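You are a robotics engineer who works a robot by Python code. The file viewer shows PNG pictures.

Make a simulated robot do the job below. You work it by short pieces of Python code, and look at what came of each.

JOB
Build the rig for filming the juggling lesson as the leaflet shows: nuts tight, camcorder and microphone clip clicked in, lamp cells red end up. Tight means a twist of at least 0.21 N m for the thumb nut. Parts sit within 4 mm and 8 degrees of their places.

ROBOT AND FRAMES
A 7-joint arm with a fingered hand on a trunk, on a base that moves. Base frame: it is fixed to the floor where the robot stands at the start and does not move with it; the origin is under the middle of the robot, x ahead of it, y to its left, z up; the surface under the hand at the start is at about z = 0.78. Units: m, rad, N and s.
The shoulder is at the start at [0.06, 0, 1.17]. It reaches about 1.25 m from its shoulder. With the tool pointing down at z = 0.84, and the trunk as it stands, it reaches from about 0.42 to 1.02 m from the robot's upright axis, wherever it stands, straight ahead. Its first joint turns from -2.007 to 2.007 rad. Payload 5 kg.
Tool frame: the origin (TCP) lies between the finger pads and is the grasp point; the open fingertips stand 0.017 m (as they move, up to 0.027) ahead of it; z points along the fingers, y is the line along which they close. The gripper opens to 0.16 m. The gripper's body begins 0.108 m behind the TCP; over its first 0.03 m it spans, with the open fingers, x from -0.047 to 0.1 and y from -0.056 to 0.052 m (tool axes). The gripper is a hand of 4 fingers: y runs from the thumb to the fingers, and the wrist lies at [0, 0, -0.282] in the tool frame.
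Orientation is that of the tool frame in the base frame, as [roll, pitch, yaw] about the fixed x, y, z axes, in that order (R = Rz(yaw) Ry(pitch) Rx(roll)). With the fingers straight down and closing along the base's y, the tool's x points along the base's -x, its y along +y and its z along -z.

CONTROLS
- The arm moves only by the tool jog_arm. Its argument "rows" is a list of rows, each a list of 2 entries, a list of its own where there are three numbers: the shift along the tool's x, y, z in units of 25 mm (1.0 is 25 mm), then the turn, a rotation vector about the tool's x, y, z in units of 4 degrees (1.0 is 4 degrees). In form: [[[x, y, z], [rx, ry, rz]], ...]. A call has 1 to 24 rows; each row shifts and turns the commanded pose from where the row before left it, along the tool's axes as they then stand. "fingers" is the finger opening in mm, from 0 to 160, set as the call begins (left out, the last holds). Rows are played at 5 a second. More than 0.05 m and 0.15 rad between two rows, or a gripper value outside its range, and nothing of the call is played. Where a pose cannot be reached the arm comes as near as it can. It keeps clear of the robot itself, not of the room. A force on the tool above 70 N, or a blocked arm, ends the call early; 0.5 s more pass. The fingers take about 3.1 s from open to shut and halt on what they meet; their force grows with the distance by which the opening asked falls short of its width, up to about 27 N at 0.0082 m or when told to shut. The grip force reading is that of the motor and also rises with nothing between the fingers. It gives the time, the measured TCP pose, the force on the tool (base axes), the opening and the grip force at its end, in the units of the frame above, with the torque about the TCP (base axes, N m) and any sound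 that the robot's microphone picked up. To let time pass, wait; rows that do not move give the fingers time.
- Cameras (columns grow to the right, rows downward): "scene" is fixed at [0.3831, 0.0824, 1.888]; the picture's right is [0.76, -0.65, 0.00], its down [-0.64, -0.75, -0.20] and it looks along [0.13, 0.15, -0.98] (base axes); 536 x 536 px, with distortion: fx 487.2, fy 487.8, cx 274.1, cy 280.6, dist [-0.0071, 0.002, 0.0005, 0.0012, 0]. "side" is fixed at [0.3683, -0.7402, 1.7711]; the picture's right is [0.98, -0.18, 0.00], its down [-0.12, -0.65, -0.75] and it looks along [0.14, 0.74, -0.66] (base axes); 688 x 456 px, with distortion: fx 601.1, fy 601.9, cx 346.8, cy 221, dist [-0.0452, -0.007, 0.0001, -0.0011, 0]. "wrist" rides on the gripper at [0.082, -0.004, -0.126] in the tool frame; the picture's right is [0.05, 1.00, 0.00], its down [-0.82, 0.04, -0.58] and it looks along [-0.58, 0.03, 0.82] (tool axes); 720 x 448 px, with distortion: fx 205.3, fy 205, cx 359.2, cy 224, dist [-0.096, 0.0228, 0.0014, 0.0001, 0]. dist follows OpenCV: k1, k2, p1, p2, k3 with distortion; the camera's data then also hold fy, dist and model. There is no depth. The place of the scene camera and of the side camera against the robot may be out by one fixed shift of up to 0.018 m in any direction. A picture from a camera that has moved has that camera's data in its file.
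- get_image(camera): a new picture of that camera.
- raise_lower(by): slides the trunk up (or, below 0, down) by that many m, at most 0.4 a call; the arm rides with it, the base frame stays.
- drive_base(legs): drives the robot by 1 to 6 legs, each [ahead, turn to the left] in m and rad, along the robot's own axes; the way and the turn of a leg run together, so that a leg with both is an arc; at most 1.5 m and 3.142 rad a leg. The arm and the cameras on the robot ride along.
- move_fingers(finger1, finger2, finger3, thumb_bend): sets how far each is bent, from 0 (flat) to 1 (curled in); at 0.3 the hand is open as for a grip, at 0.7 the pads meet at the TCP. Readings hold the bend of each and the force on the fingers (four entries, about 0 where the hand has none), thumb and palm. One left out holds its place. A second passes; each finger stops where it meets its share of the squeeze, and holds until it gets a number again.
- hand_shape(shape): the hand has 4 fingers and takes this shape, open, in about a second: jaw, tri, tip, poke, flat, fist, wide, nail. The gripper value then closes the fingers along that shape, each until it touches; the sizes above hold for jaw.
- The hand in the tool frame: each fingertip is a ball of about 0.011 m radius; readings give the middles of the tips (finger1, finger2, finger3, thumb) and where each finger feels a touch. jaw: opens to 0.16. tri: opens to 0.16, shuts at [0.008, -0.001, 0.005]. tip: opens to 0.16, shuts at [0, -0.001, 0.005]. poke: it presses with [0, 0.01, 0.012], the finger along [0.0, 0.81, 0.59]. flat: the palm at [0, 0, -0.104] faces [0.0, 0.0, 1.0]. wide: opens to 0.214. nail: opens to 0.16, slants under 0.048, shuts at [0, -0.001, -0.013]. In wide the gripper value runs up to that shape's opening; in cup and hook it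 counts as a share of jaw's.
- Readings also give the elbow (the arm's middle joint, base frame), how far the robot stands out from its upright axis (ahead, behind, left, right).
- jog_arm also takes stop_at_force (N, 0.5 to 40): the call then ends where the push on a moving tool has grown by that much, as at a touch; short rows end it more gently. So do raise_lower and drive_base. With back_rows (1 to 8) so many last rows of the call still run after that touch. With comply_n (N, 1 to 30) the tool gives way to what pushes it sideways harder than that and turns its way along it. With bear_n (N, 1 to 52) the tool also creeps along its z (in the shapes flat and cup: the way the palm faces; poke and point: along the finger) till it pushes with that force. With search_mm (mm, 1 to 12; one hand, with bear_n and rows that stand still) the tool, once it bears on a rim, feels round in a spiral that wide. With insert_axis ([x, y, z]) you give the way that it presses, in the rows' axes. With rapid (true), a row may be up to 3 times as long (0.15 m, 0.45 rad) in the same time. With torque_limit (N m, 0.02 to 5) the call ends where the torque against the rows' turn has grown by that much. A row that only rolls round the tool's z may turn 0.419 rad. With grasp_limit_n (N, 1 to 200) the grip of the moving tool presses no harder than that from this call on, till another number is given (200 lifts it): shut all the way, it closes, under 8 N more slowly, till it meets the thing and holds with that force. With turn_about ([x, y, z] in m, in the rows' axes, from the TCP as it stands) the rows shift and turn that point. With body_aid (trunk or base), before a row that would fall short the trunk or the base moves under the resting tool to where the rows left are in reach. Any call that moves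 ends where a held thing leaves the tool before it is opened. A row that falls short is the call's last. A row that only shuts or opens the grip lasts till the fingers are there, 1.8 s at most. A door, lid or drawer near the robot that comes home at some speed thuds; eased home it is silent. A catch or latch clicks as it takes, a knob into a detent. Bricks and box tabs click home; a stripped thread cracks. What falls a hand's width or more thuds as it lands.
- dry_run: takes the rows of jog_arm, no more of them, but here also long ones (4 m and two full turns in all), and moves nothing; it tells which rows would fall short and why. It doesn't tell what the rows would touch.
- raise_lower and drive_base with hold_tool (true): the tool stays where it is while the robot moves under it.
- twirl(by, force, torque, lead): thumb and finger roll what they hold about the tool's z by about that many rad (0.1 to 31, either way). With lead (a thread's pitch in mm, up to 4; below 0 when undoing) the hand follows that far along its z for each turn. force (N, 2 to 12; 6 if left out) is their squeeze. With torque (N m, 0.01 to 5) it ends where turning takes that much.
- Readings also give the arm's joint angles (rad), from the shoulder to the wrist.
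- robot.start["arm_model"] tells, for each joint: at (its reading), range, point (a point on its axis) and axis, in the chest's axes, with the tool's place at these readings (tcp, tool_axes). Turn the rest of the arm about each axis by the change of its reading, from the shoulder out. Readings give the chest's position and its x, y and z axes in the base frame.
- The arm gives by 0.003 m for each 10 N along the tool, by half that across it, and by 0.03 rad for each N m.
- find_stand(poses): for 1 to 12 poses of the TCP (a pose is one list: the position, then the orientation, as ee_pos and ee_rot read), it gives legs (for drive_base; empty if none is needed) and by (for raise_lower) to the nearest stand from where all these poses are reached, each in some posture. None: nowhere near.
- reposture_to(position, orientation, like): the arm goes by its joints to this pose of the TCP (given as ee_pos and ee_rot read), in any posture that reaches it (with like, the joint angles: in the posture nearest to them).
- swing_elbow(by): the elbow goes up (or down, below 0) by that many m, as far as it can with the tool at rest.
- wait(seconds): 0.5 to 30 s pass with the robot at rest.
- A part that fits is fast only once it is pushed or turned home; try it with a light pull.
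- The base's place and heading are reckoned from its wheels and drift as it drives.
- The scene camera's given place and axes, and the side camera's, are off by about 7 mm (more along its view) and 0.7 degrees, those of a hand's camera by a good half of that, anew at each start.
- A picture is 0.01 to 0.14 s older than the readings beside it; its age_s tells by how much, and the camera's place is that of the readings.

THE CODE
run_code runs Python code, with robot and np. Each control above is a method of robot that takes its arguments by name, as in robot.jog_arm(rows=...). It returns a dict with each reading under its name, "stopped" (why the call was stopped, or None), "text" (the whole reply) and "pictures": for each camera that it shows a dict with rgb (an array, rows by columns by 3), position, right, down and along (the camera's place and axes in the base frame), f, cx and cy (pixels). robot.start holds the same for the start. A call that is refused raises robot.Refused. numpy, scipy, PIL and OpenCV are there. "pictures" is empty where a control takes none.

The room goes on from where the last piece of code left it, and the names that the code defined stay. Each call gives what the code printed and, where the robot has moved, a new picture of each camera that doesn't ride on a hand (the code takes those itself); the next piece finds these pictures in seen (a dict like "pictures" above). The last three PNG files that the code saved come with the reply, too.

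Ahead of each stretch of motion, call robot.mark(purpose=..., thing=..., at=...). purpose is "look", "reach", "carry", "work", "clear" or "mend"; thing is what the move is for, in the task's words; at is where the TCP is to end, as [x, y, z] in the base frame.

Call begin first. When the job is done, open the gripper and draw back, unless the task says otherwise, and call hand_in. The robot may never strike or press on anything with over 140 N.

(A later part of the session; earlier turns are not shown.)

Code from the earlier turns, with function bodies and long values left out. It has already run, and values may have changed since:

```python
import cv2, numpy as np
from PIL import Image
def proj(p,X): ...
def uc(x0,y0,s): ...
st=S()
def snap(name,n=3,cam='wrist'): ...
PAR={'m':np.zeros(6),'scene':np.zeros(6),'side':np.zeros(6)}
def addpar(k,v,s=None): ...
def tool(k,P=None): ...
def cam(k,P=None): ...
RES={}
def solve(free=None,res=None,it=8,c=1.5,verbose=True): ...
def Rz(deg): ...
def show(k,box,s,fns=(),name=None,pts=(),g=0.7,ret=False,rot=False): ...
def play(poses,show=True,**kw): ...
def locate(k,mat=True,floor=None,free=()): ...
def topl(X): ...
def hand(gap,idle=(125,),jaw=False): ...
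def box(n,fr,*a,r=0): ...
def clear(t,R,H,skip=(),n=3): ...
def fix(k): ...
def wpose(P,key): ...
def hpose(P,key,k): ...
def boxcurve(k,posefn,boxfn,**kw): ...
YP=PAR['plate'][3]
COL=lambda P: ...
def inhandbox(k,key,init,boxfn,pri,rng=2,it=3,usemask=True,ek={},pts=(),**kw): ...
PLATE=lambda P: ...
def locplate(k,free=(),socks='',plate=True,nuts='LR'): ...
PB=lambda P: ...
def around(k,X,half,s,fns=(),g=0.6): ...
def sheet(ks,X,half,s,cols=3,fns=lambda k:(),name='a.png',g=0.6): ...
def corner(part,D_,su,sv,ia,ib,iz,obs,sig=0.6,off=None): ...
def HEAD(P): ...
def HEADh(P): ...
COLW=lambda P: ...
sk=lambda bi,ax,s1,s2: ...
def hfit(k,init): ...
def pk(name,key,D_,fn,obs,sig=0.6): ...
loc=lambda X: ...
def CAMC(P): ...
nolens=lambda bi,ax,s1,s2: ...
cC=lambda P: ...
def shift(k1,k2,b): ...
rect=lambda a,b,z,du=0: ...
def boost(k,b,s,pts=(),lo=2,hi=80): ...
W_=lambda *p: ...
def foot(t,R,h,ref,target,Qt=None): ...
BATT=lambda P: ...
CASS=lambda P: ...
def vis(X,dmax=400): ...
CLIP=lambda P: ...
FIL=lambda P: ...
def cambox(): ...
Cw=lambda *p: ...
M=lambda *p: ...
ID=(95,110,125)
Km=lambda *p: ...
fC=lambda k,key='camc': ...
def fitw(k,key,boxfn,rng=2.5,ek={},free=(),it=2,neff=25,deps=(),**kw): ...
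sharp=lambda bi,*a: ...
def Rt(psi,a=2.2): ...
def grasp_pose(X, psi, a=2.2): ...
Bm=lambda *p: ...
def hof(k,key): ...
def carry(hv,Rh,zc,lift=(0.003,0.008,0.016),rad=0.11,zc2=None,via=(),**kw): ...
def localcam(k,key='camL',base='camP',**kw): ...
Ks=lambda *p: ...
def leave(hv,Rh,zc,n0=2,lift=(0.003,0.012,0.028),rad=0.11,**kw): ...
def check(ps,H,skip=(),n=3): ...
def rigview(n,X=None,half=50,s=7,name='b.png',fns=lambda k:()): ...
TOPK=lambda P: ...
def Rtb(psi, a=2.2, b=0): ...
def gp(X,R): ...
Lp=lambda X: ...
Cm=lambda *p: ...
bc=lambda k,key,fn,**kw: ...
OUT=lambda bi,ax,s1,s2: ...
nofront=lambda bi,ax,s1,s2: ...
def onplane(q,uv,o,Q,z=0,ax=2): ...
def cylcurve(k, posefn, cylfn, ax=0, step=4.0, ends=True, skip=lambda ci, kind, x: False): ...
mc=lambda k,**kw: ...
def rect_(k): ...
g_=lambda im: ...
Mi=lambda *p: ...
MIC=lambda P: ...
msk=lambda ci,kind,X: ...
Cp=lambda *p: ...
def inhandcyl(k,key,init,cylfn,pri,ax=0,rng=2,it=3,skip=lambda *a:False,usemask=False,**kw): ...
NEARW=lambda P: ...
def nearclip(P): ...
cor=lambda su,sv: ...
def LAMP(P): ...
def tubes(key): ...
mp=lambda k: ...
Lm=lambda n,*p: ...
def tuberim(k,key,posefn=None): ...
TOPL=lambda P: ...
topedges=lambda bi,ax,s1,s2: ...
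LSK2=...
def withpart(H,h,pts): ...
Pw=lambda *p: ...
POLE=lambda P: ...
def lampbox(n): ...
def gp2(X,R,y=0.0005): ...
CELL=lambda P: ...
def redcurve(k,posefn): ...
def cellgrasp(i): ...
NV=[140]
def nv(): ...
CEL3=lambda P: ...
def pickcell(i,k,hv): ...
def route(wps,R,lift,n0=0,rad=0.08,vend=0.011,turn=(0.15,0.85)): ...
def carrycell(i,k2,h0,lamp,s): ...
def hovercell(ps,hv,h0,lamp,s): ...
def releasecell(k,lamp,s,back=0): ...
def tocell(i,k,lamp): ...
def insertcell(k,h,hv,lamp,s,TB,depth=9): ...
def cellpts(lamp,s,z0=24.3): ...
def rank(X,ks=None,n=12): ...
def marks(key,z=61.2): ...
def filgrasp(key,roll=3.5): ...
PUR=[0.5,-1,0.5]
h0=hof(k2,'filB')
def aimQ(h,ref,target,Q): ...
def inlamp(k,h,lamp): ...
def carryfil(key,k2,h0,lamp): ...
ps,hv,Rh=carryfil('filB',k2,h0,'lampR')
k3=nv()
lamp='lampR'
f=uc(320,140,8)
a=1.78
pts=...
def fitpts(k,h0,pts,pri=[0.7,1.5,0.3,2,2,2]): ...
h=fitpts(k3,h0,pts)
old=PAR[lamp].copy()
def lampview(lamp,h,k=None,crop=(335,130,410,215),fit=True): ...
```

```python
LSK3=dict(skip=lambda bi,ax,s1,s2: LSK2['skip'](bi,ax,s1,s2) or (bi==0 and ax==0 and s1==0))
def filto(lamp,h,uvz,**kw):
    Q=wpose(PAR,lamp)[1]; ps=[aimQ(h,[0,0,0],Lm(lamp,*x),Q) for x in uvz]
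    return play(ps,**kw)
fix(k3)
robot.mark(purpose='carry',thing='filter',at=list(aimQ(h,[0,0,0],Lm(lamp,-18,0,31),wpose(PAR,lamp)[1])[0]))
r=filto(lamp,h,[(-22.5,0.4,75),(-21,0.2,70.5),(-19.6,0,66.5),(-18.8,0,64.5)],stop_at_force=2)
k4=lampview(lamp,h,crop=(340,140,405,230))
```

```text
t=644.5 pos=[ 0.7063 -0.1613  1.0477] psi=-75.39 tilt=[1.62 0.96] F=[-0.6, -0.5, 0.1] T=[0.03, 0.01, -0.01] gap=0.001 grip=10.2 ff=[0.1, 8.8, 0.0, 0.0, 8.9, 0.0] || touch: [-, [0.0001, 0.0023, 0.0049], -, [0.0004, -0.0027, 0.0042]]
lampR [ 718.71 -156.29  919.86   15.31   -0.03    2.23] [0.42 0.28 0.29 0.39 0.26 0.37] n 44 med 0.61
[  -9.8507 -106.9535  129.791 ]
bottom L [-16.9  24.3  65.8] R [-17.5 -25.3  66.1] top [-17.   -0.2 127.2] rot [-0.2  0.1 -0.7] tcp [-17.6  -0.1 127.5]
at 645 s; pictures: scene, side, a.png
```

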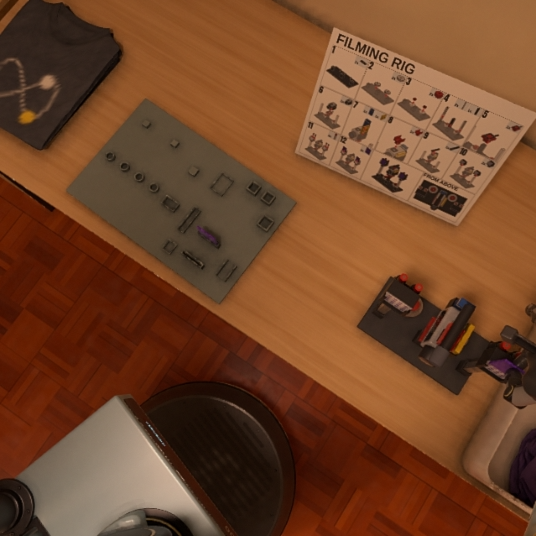

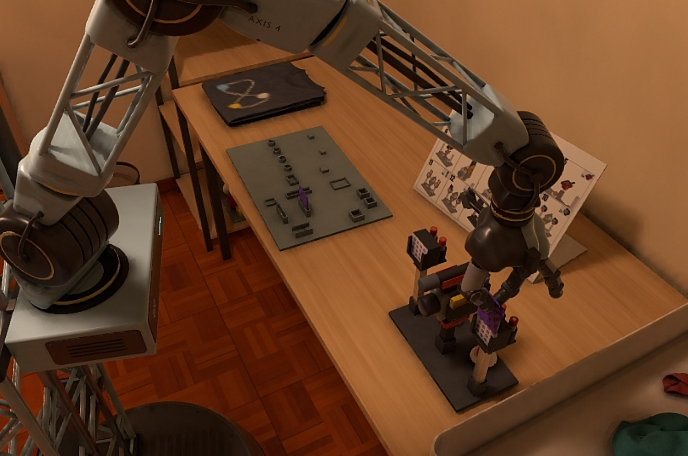

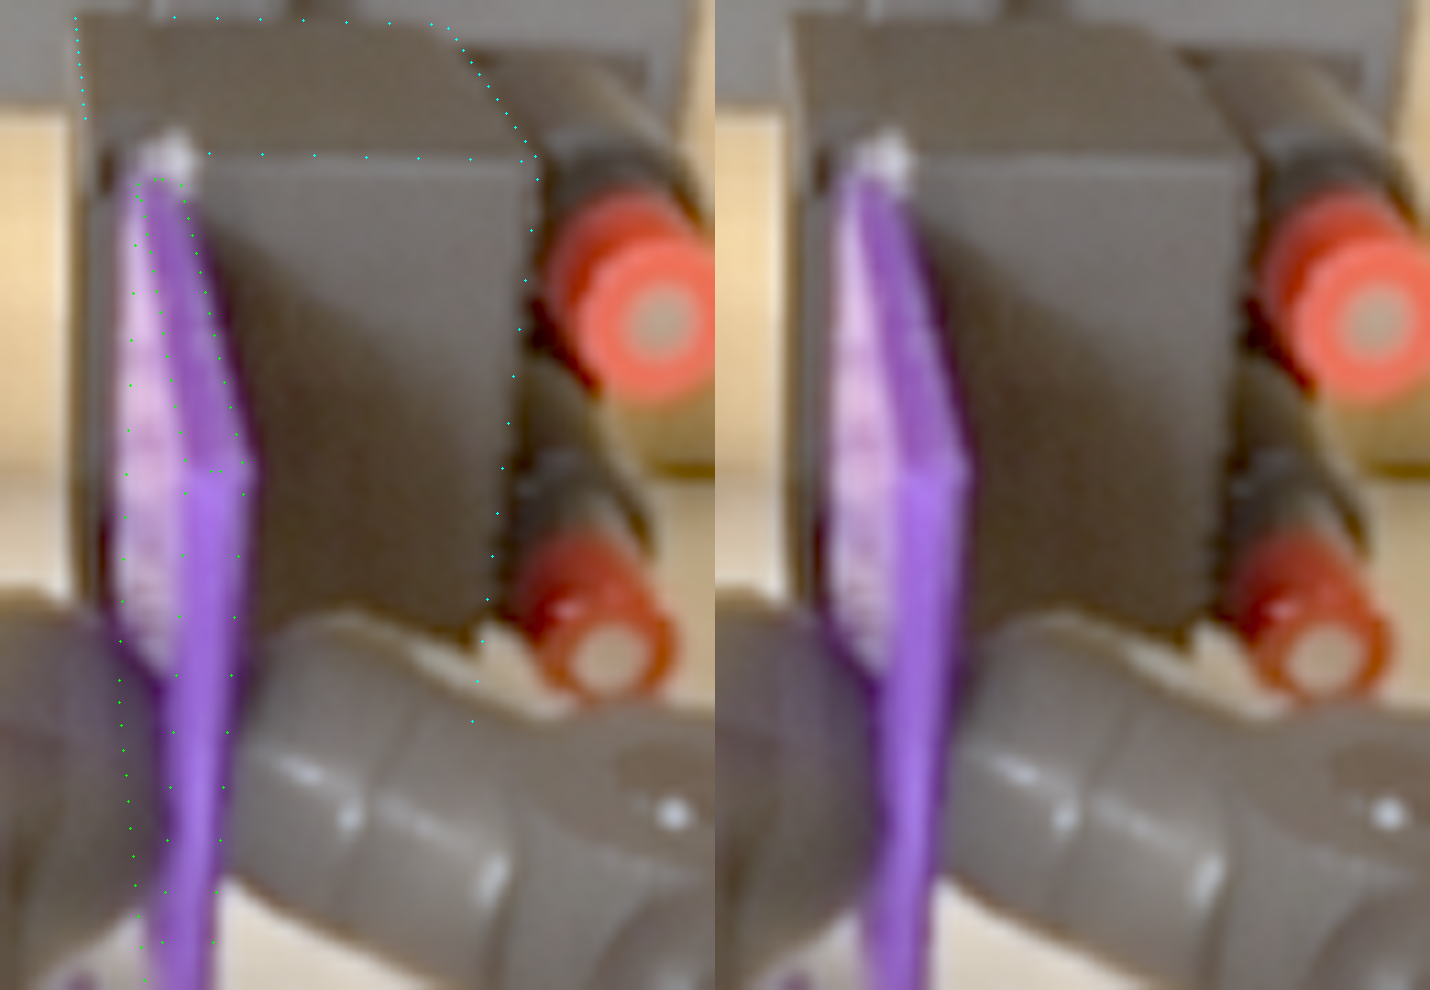

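```python
fix(k4)
r=filto(lamp,h,[(-17.4,-0.2,64),(-17.6,0,61.5),(-17.6,0,59),(-17.6,0,56),(-17.7,0,52),(-17.7,0,47),(-17.7,0,42),(-17.7,0,37),(-17.7,0,33),(-17.7,0,31)],stop_at_force=2.5)
k4=lampview(lamp,h,crop=(340,150,405,240))
```

```text
t=647.0 pos=[ 0.705  -0.1612  1.0104] psi=-75.01 tilt=[1.98 1.36] F=[0.3, 0.2, 0.2] T=[0.0, -0.01, -0.02] gap=0.001 grip=10.3 ff=[0.0, 8.8, 0.0, 0.0, 8.7, 0.0] || touch: [-, [0.0002, 0.0021, 0.0049], -, [-0.0002, -0.0026, 0.0042]]
lampR [ 719.14 -156.81  919.86   15.57   -0.03    1.4 ] [0.39 0.23 0.29 0.44 0.2  0.33] n 39 med 0.69
[  -9.5685 -107.575   129.788 ]
bottom L [-17.7  24.7  30.1] R [-18.2 -24.9  30. ] top [-17.3  -0.2  91.3] rot [ 0.1  0.6 -0.5] tcp [-17.9  -0.2  91.6]
at 647 s; pictures: scene, side, a.png
```

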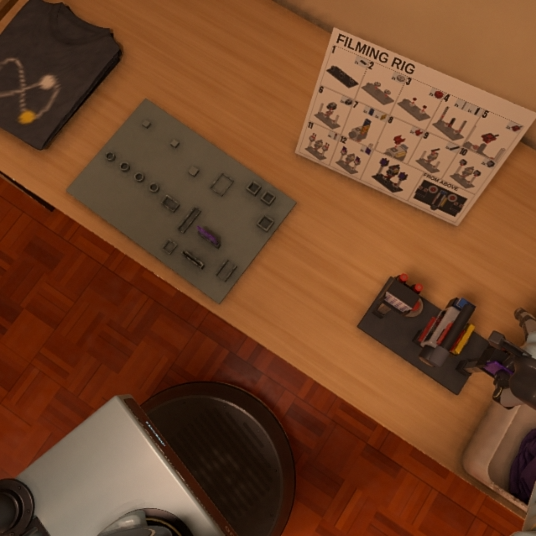

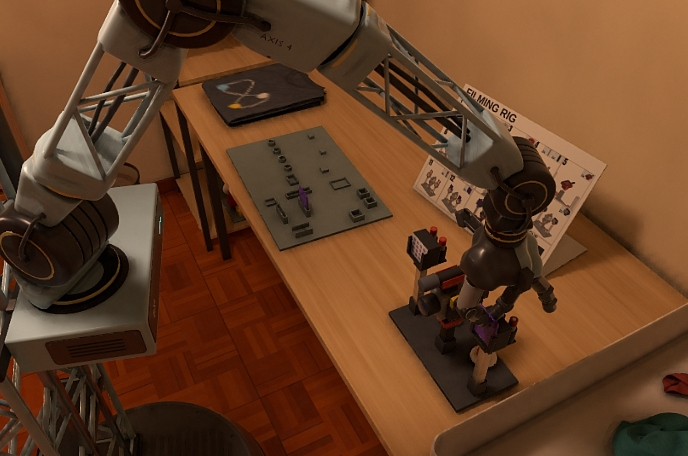

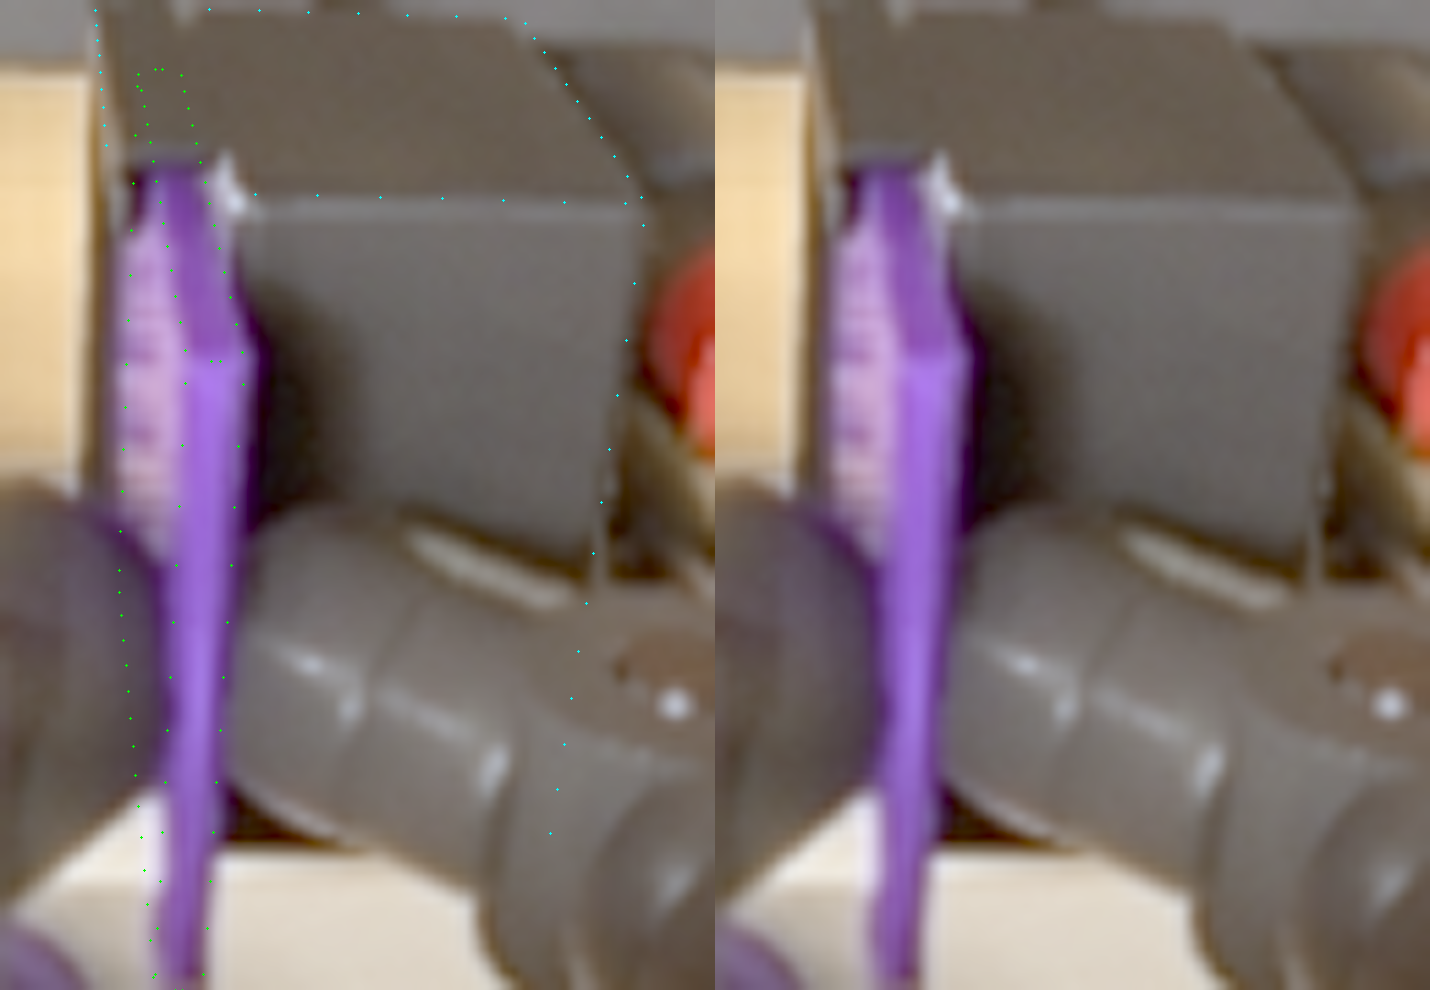

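```python
def releasefil(k,lamp):
    fix(k); p0=st.p.copy()
    robot.mark(purpose='clear',thing='filter',at=list(p0+[0,0,0.034]))
    r=play([(p0+[0,0,z],st.R) for z in (0.0002,0.0008,0.005,0.018,0.034)],fingers=20)
    k2=nv(); snap(k2); locplate(k2)
    addpar(lamp,PAR[lamp],[1,1,0.3,1,1,1])
    for kk in [x for x in RES if x.startswith(f'e_{lamp}_')]: RES.pop(kk)
    fitw(k2,lamp,LAMP,ek=LSK2,thr=1.5); print(topl(PAR[lamp][:3]*1e-3))
    key=lamp+'fil'; addpar(key,[*(Lm(lamp,-17.8,0,24.2)*1e3),*PAR[lamp][3:]],[0.7,0.7,5,1,1,1])
    crop=(335,130,410,240)
    o1=show(k2,crop,9,fns=[bc(k2,key,FIL),bc(k2,lamp,LAMP,**LSK2)],g=0.55); o2=show(k2,crop,9,g=0.55)
    Image.fromarray(np.hstack([o1,o2])).save('a.png')
    c=topl(PAR[key][:3]*1e-3); box(key,'pl',c[0]-2,c[0]+5,c[1]-25,c[1]+25,c[2],c[2]+62)
    rigview(NV[0],Lm(lamp,-10,0,60),40,9,fns=lambda kk:[bc(kk,key,FIL),bc(kk,lamp,LAMP)])
    return k2
k5=releasefil(k4,lamp)
```

```text
t=649.8 pos=[ 0.705  -0.1618  1.0461] psi=-74.83 tilt=[1.95 1.24] F=[0.1, -0.3, -0.4] T=[-0.01, 0.01, 0.02] gap=0.0203 grip=0.0 ff=[0.0, 0.0, 0.0, 0.0, 0.0, 0.0]
lampR [ 719.14 -156.28  919.86   15.17   -0.08    1.47] [0.44 0.28 0.29 0.4  0.26 0.39] n 46 med 0.78
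[  -9.439  -107.0572  129.7876]
at 650 s; pictures: scene, side, a.png, b.png
```

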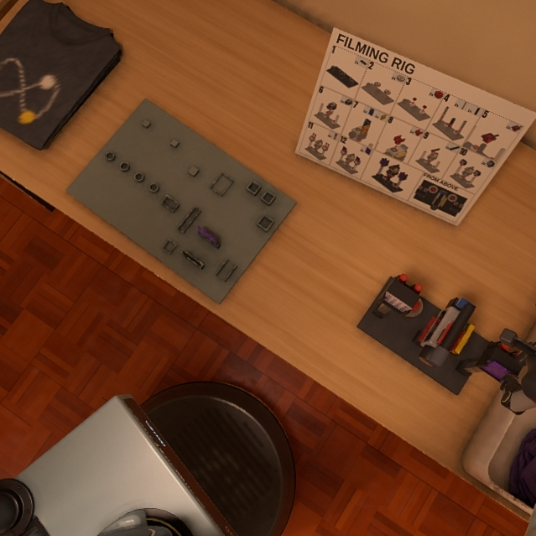

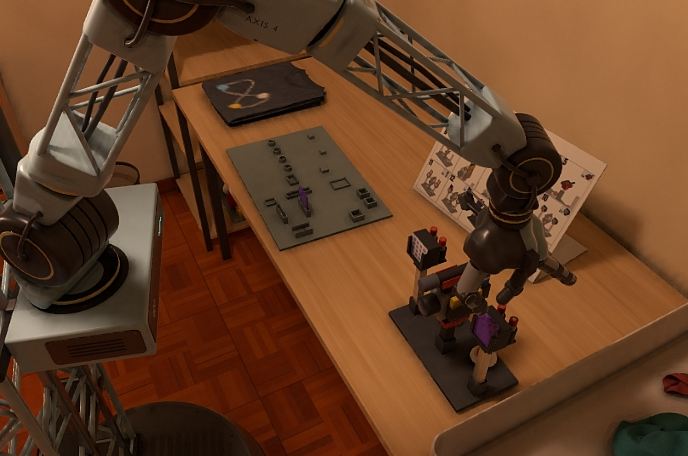

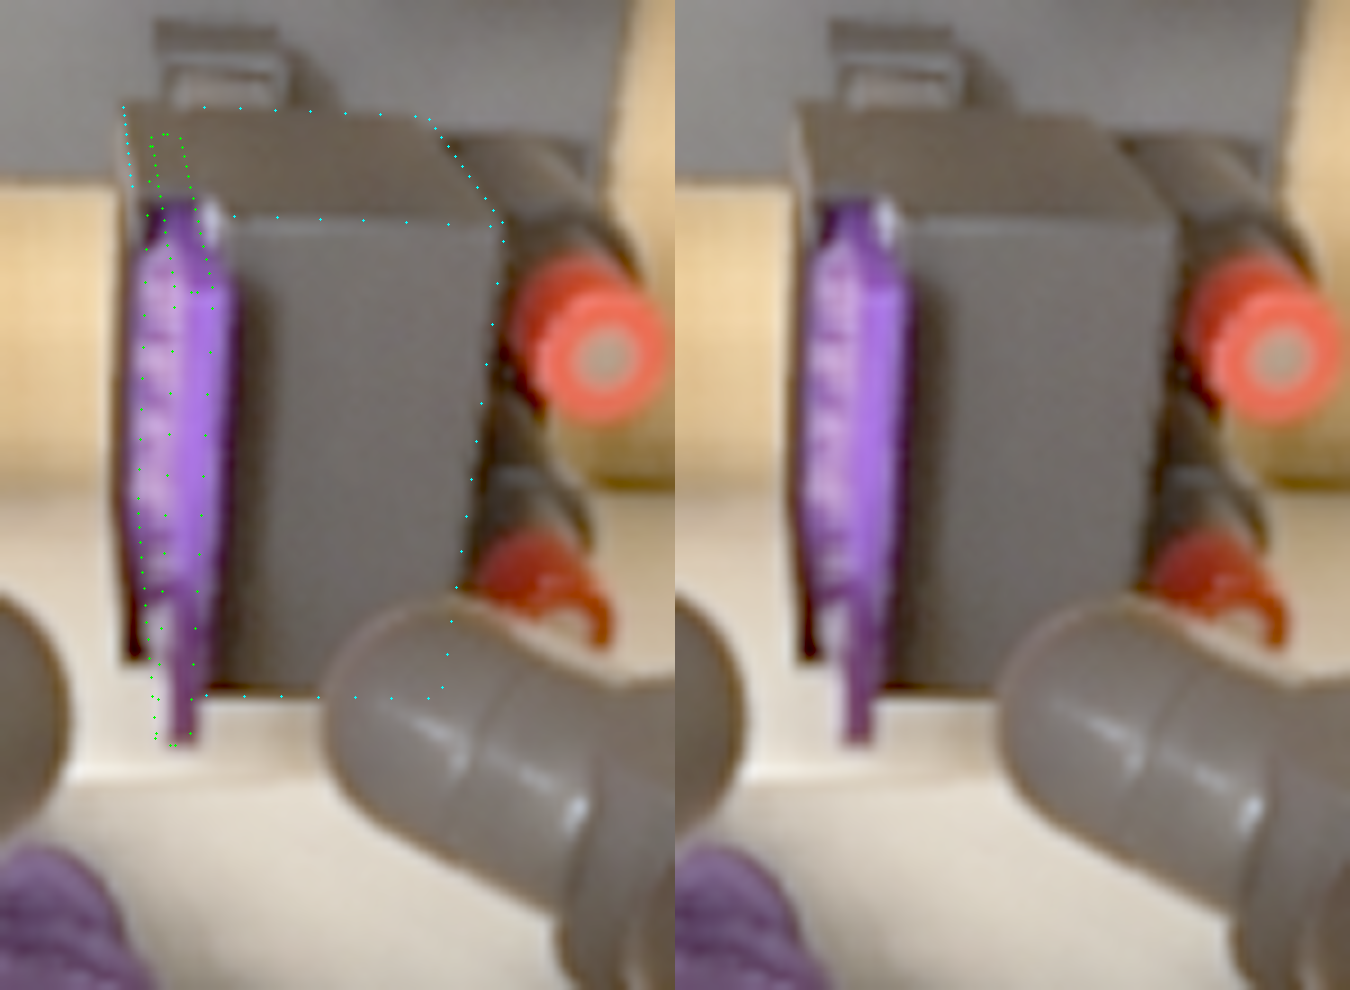

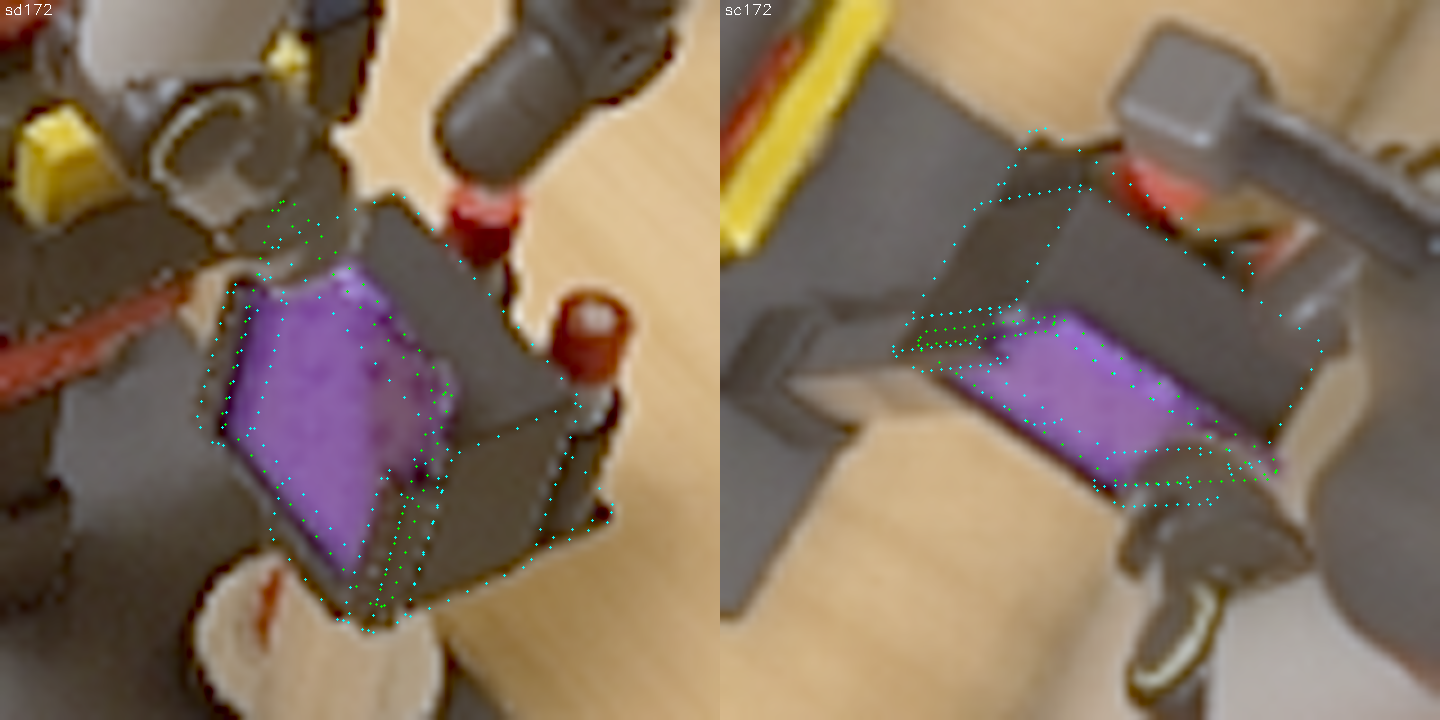

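```python
tg,Rg=filgrasp('filA'); hv=tg+[0,0,0.027]; fix(k5)
ps=route([np.r_[Pw(-26,-55,0)[:2],1.07],np.r_[Pw(-30,60,0)[:2],1.07],np.r_[Pw(-40,190,0)[:2],1.045],np.r_[hv[:2],0.945],hv],Rg,(),rad=0.07); check(ps,hand(20,ID),n=5)
cl=min(min(clear(p,R,hand(20,ID),n=1)[0][0] for p,R in ps),99); print(cl)
if cl>12:
    robot.mark(purpose='reach',thing='filter',at=list(tg))
    r=play(ps); k=nv(); snap(k); locate(k); print('tcp-hover (u,v,w)',((tool(k)[0]-hv)@Rz(13.7)*1e3).round(1))
    show(k,(290,110,430,290),6,fns=[bc(k,'filA',FIL)],name='b.png',g=0.7)
```

```text
rows 19
[(18.4, 'filtA', 'th', 18), (32.1, 'lampRfil', 'th', 1), (32.9, 'micP', 'th', 3), (47.0, 'lampL', 'f2', 7), (51.8, 'lampLc-1', 'f2', 6)]
16.5
t=654.2 pos=[0.473  0.4257 0.8757] psi=-76.87 tilt=[3.2  0.81] F=[0.2, 0.9, 0.3] T=[-0.02, 0.0, -0.04] gap=0.0204 grip=0.1 ff=[0.0, 0.0, 0.0, 0.0, 0.0, 0.0]
tcp-hover (u,v,w) [ 0.7  2.5 -0.1]
at 654 s; pictures: scene, side, b.png
```

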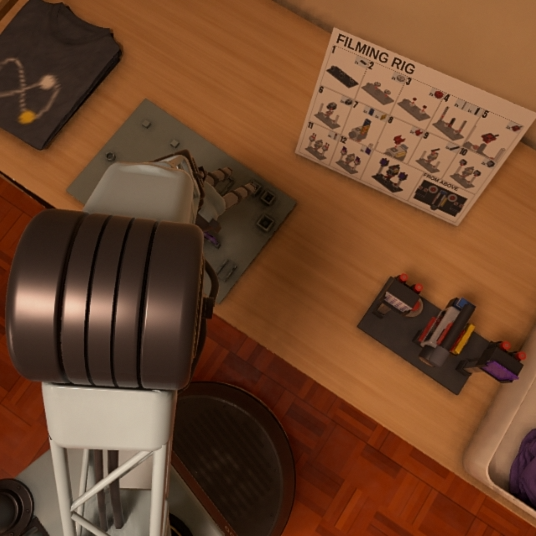

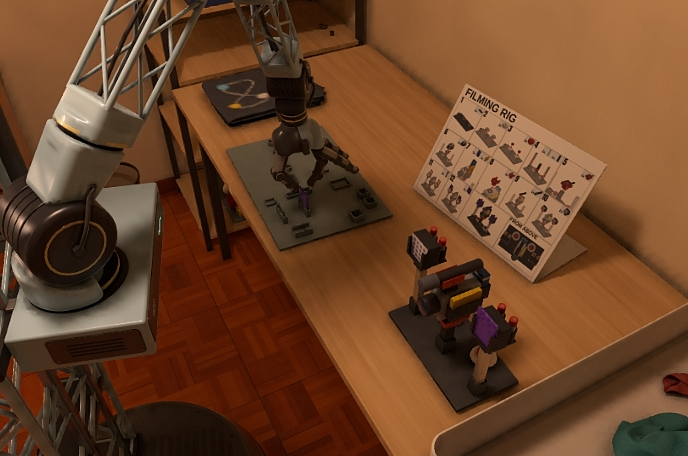

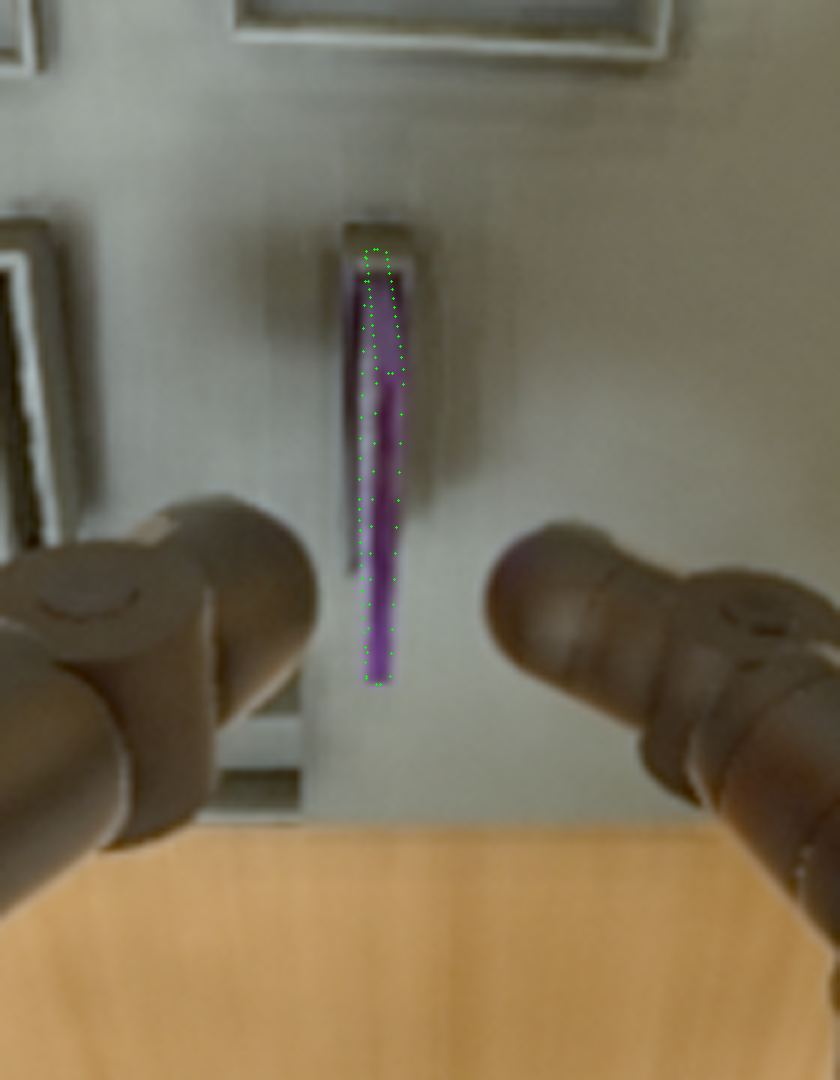

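```python
off=tool(k)[0]-hv; fix(k); p0=st.p.copy(); tgt=tg+0.3*off*[1,1,0]
r=play([(p0+(tgt-p0)*f,Rg) for f in (0.3,0.62,0.87,1.0)],fingers=16)
k=nv(); snap(k); locate(k); e=(tool(k)[0]-tg); print('tcp-tg (u,v,w)',(e@Rz(13.7)*1e3).round(1)); print(hof(k,'filA').round(2))
if np.abs(e).max()<0.004:
    fix(k); p1=st.p-e*np.where(np.abs(e)>0.0008,0.7,0)
    r=play([(p1,st.R)]*7,fingers=0,grasp_limit_n=10)
    k2=nv(); snap(k2); locate(k2); print('tcp-tg (u,v,w)',((tool(k2)[0]-tg)@Rz(13.7)*1e3).round(1)); h0=hof(k2,'filA'); print(h0.round(2))
    show(k2,(300,130,420,290),7,fns=[bc(k2,'filA',FIL)],name='b.png',g=0.7)
    ps,hv,Rh=carryfil('filA',k2,h0,'lampL'); print(hv)
```

```text
t=655.3 pos=[0.4732 0.4232 0.8479] psi=-76.74 tilt=[3.37 0.56] F=[0.1, 0.6, -0.2] T=[-0.01, -0.01, 0.01] gap=0.0162 grip=0.0 ff=[0.0, 0.1, 0.0, 0.0, 0.1, 0.1]
tcp-tg (u,v,w) [ 0.3 -0.   0.3]
[ -0.11  -4.19  60.98   2.67   2.42 -90.2 ]
t=657.7 pos=[0.473  0.4233 0.8477] psi=-76.74 tilt=[3.37 0.56] F=[0.0, -0.4, 0.0] T=[-0.02, 0.0, -0.01] gap=0.002 grip=9.6 ff=[0.0, 8.3, 0.0, 0.1, 8.3, 0.0] || mean force: [0.17, 0.01, 0.11] | touch: [-, [-0.0003, 0.003, 0.0047], -, [-0.0001, -0.0015, 0.0042]]
tcp-tg (u,v,w) [0.3 0.2 0.3]
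[ -0.26  -4.15  60.97   2.65   2.49 -90.11]
rows 17
[(10.5, 'lampL', 'part', 16), (33.4, 'cassh', 'part', 1), (89.6, 'filtBh', 'part', 5), (114.0, 'lampLr', 'part', 11)]
[0.6516 0.0464 1.0584]
at 658 s; pictures: scene, side, b.png
```

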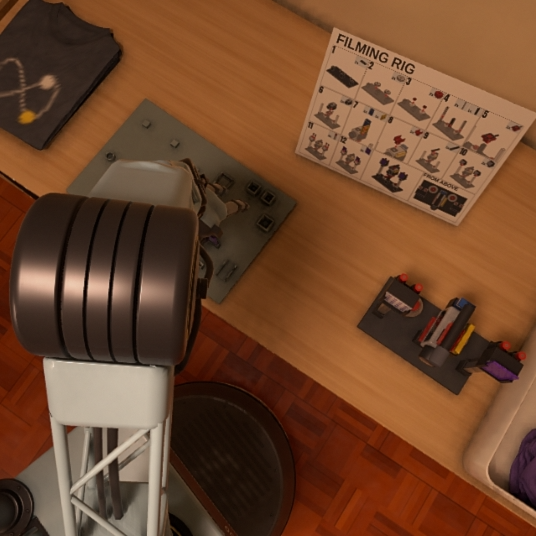

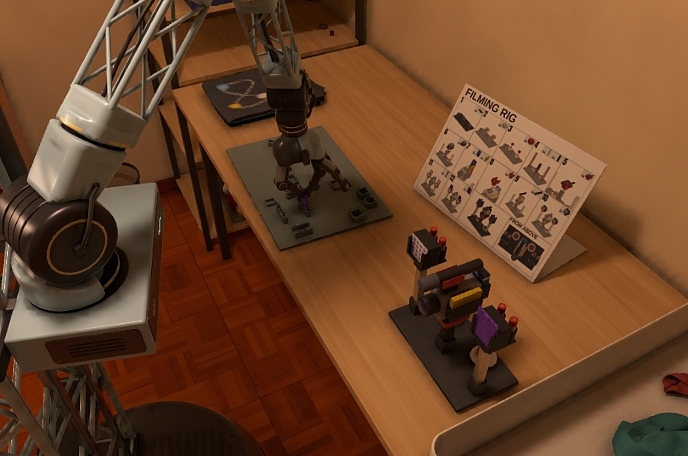

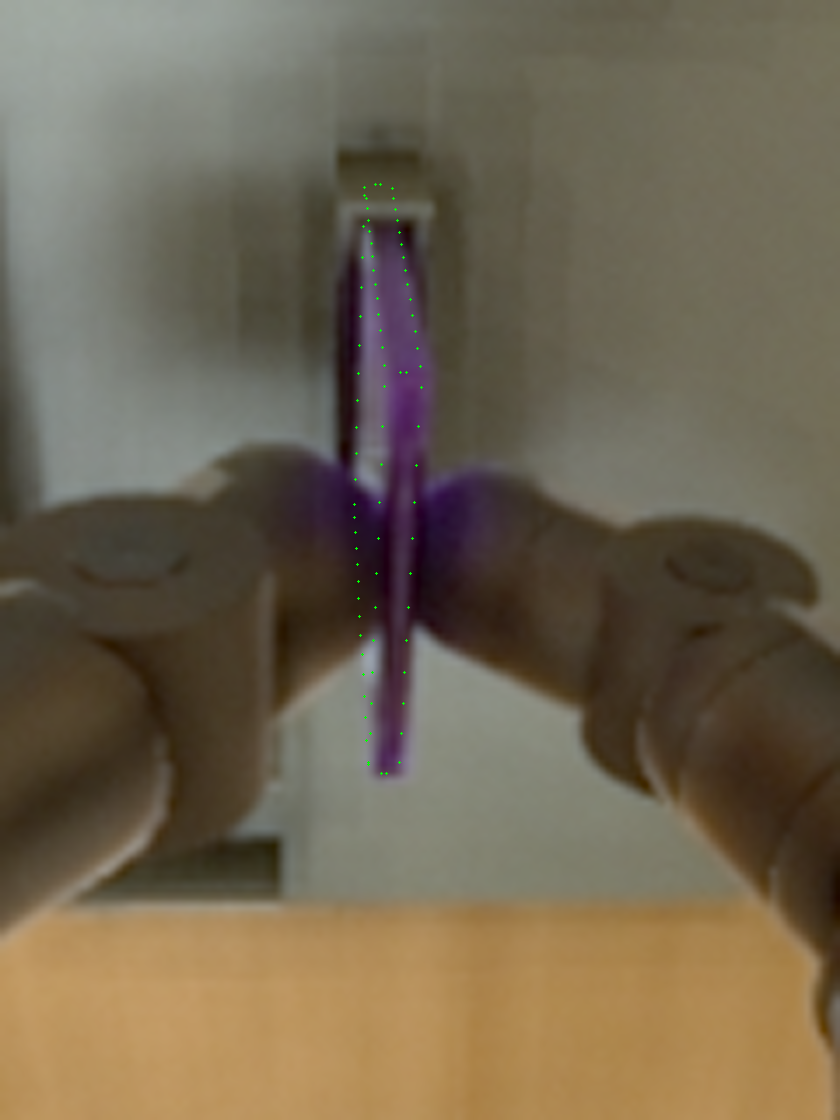

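```python
h0=np.array([-0.2,-3.8,61.0,3.4,2.7,-89.9]); lamp='lampL'
ps,hv,Rh=carryfil('filA',k2,h0,lamp)
robot.mark(purpose='carry',thing='filter',at=list(hv-[0,0,0.046]))
r=play(ps); k3=nv(); snap(k3); locplate(k3)
print('tcp-hover (u,v,w)',((tool(k3)[0]-hv)@Rz(YP)*1e3).round(1))
addpar('h'+k3,h0,[1,1,0.3,2,3,2]); 
o1=show(k3,(320,130,410,270),8,fns=[boxcurve(k3,lambda P:hpose(P,'h'+k3,k3),FIL),bc(k3,lamp,LAMP,**LSK2)],g=0.55)
o2=show(k3,(320,130,410,270),8,g=0.55); Image.fromarray(np.hstack([o2,o1])).save('a.png')
```

```text
rows 17
[(10.5, 'lampL', 'part', 16), (33.3, 'cassh', 'part', 1), (89.8, 'filtBh', 'part', 5), (114.1, 'lampLr', 'part', 11)]
t=661.6 pos=[0.6503 0.0445 1.0575] psi=-75.13 tilt=[0.71 2.14] F=[-0.3, -0.6, -0.2] T=[-0.02, -0.01, 0.0] gap=0.002 grip=10.6 ff=[0.1, 8.2, 0.1, 0.0, 8.2, 0.1] || touch: [-, [0.0, 0.0017, 0.0049], -, [-0.0004, -0.0019, 0.0044]]
tcp-hover (u,v,w) [ 0.3 -1.8 -1.1]
at 662 s; pictures: scene, side, a.png
```

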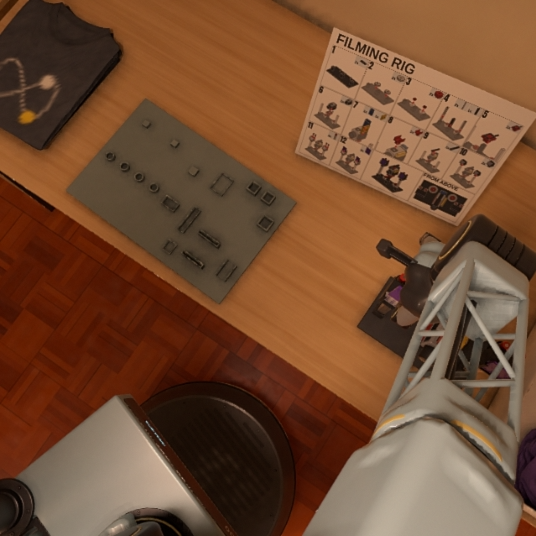

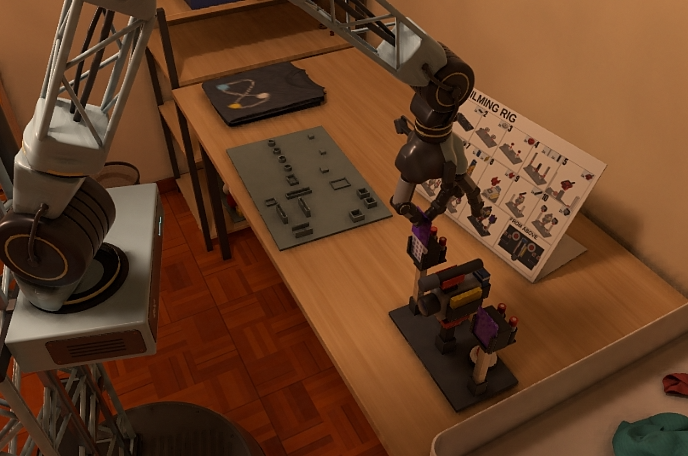

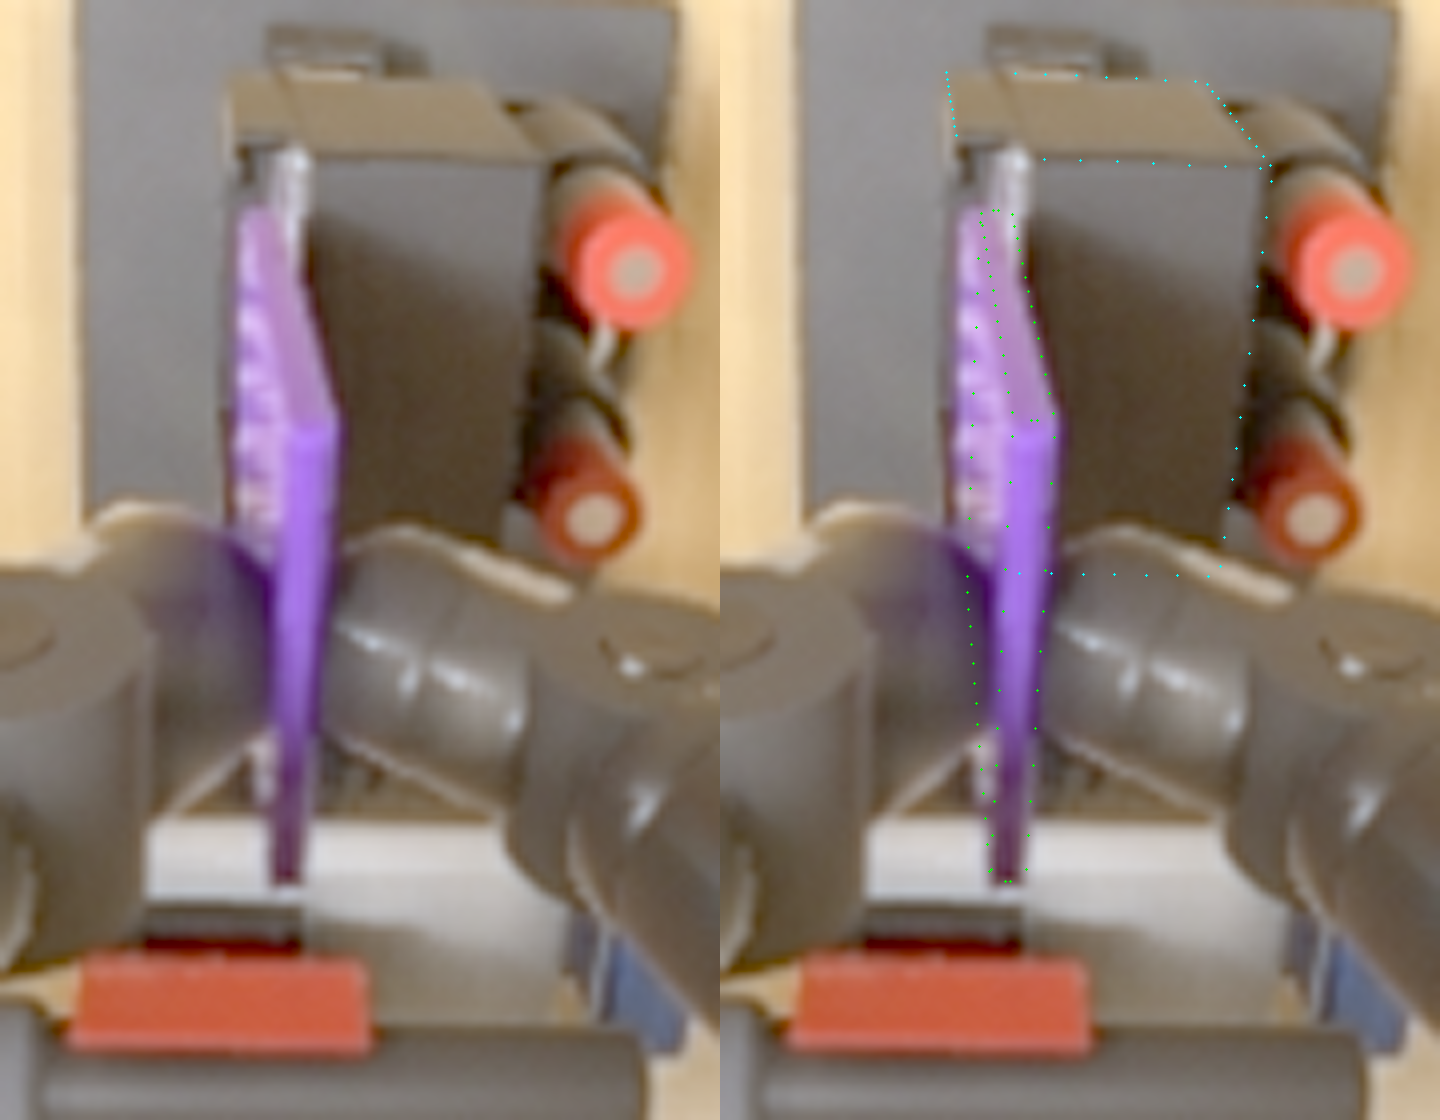

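```python
f=uc(320,130,8)
pts=[((-a,24.8,0),f(241,208)),((a,24.8,0),f(273,207)),((-a,24.8,61.3),f(290,424)),((a,24.8,61.3),f(335,423)),((-a,-24.8,61.3),f(270,884)),((a,-24.8,61.3),f(302,885))]
h=fitpts(k3,h0,pts,pri=[0.7,3,0.3,4,2,2])
old=PAR[lamp].copy(); print('old',old.round(2)); inlamp(k3,h,lamp)
addpar(lamp,PAR[lamp],[1,1,0.3,1,1,1])
for kk in [x for x in RES if x.startswith(f'e_{lamp}_')]: RES.pop(kk)
fitw(k3,lamp,LAMP,ek=LSK3,thr=1.5); print(topl(PAR[lamp][:3]*1e-3)); inlamp(k3,h,lamp)
show(k3,(335,130,410,215),13,fns=[boxcurve(k3,lambda P:hpose(P,'h'+k3,k3),FIL),bc(k3,lamp,LAMP)],name='a.png',g=0.55)
```

```text
[ -0.    -5.91  60.7    4.53   4.49 -89.83] [0.19 0.19 0.25 0.21 0.21 0.22] [ 0.1   0.02 -0.05  0.23  0.15 -0.   -0.19  0.17 -0.19 -0.14  0.21 -0.37]
old [661.93  52.24 919.55  14.7    0.51   3.29]
bottom L [-21.   23.4  76.3] R [-20.8 -26.2  75.8] top [-19.3  -2.1 137.3] rot [0.6 1.5 0.2] tcp [-19.5  -2.1 137. ]
lampL [661.58  51.48 919.48  14.66  -0.9    3.09] [0.45 0.26 0.3  0.38 0.25 0.4 ] n 44 med 1.11
[-11.6939 108.5129 129.4099]
bottom L [-20.7  22.1  76.9] R [-20.4 -27.5  75.2] top [-19.2  -4.9 137.3] rot [2.  1.3 0.3] tcp [-19.4  -4.9 137. ]
at 662 s; pictures: a.png
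```

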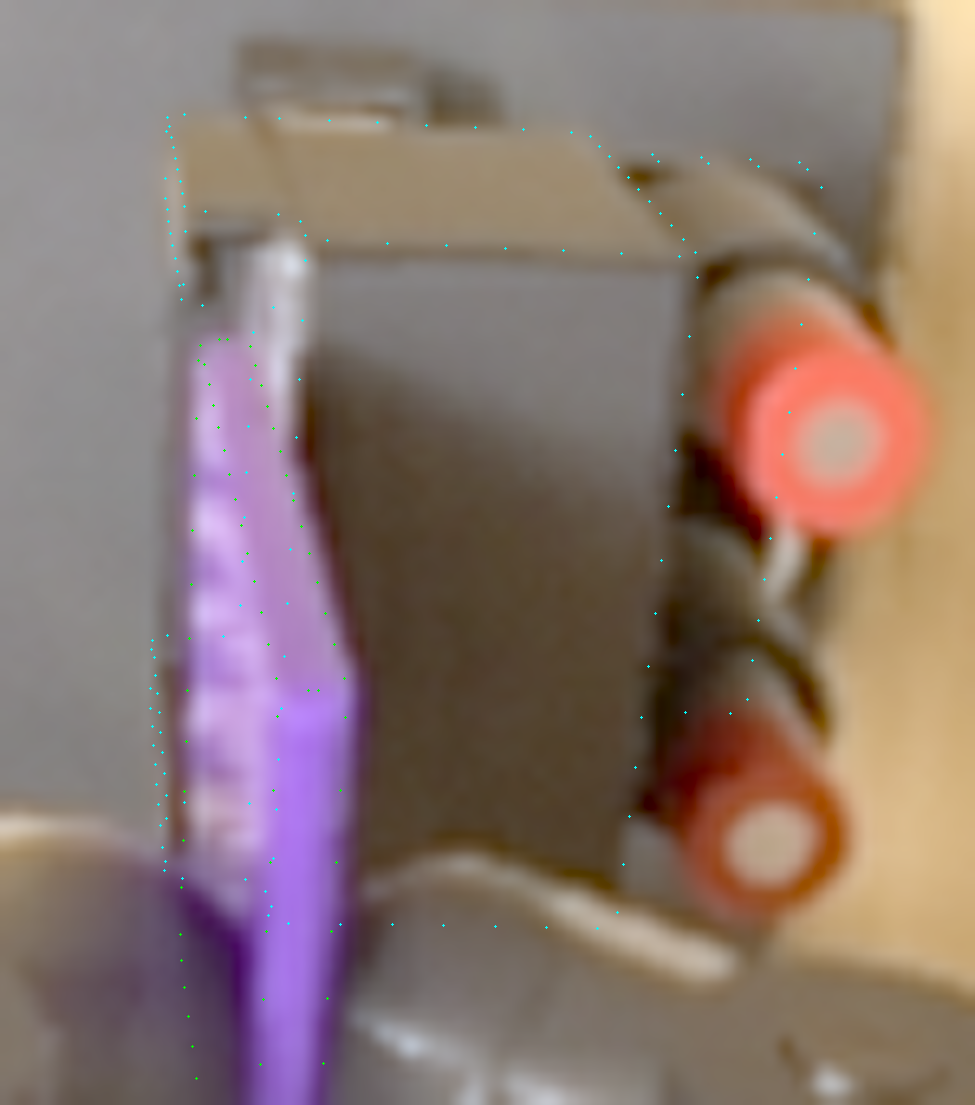

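```python
for kk in [x for x in RES if x.startswith(f'e_{lamp}_')]: RES.pop(kk)
addpar(lamp,old,[1,1,0.3,1,1,1]); PAR[lamp][:]=old
fix(k3)
robot.mark(purpose='carry',thing='filter',at=list(aimQ(h,[0,0,0],Lm(lamp,-18,0,31),wpose(PAR,lamp)[1])[0]))
r=filto(lamp,h,[(-20.6,-0.9,74),(-20.1,-0.4,70.5),(-19.3,-0.2,67),(-18.7,-0.2,65)],stop_at_force=2)
k4=lampview(lamp,h,crop=(340,140,405,230),fit=False)
```

```text
t=662.9 pos=[0.6512 0.0461 1.0453] psi=-75.02 tilt=[1.96 1.65] F=[0.2, -0.1, 0.3] T=[-0.03, -0.04, 0.0] gap=0.002 grip=9.7 ff=[0.0, 8.3, 0.1, 0.1, 8.2, 0.0] || touch: [-, [-0.0005, 0.0022, 0.0054], -, [0.0001, -0.0017, 0.0042]]
bottom L [-19.   25.   64.8] R [-18.8 -24.6  65.1] top [-18.6   0.5 126.2] rot [-0.3  0.3  0.3] tcp [-18.8   0.5 125.9]
at 663 s; pictures: scene, side, a.png
```

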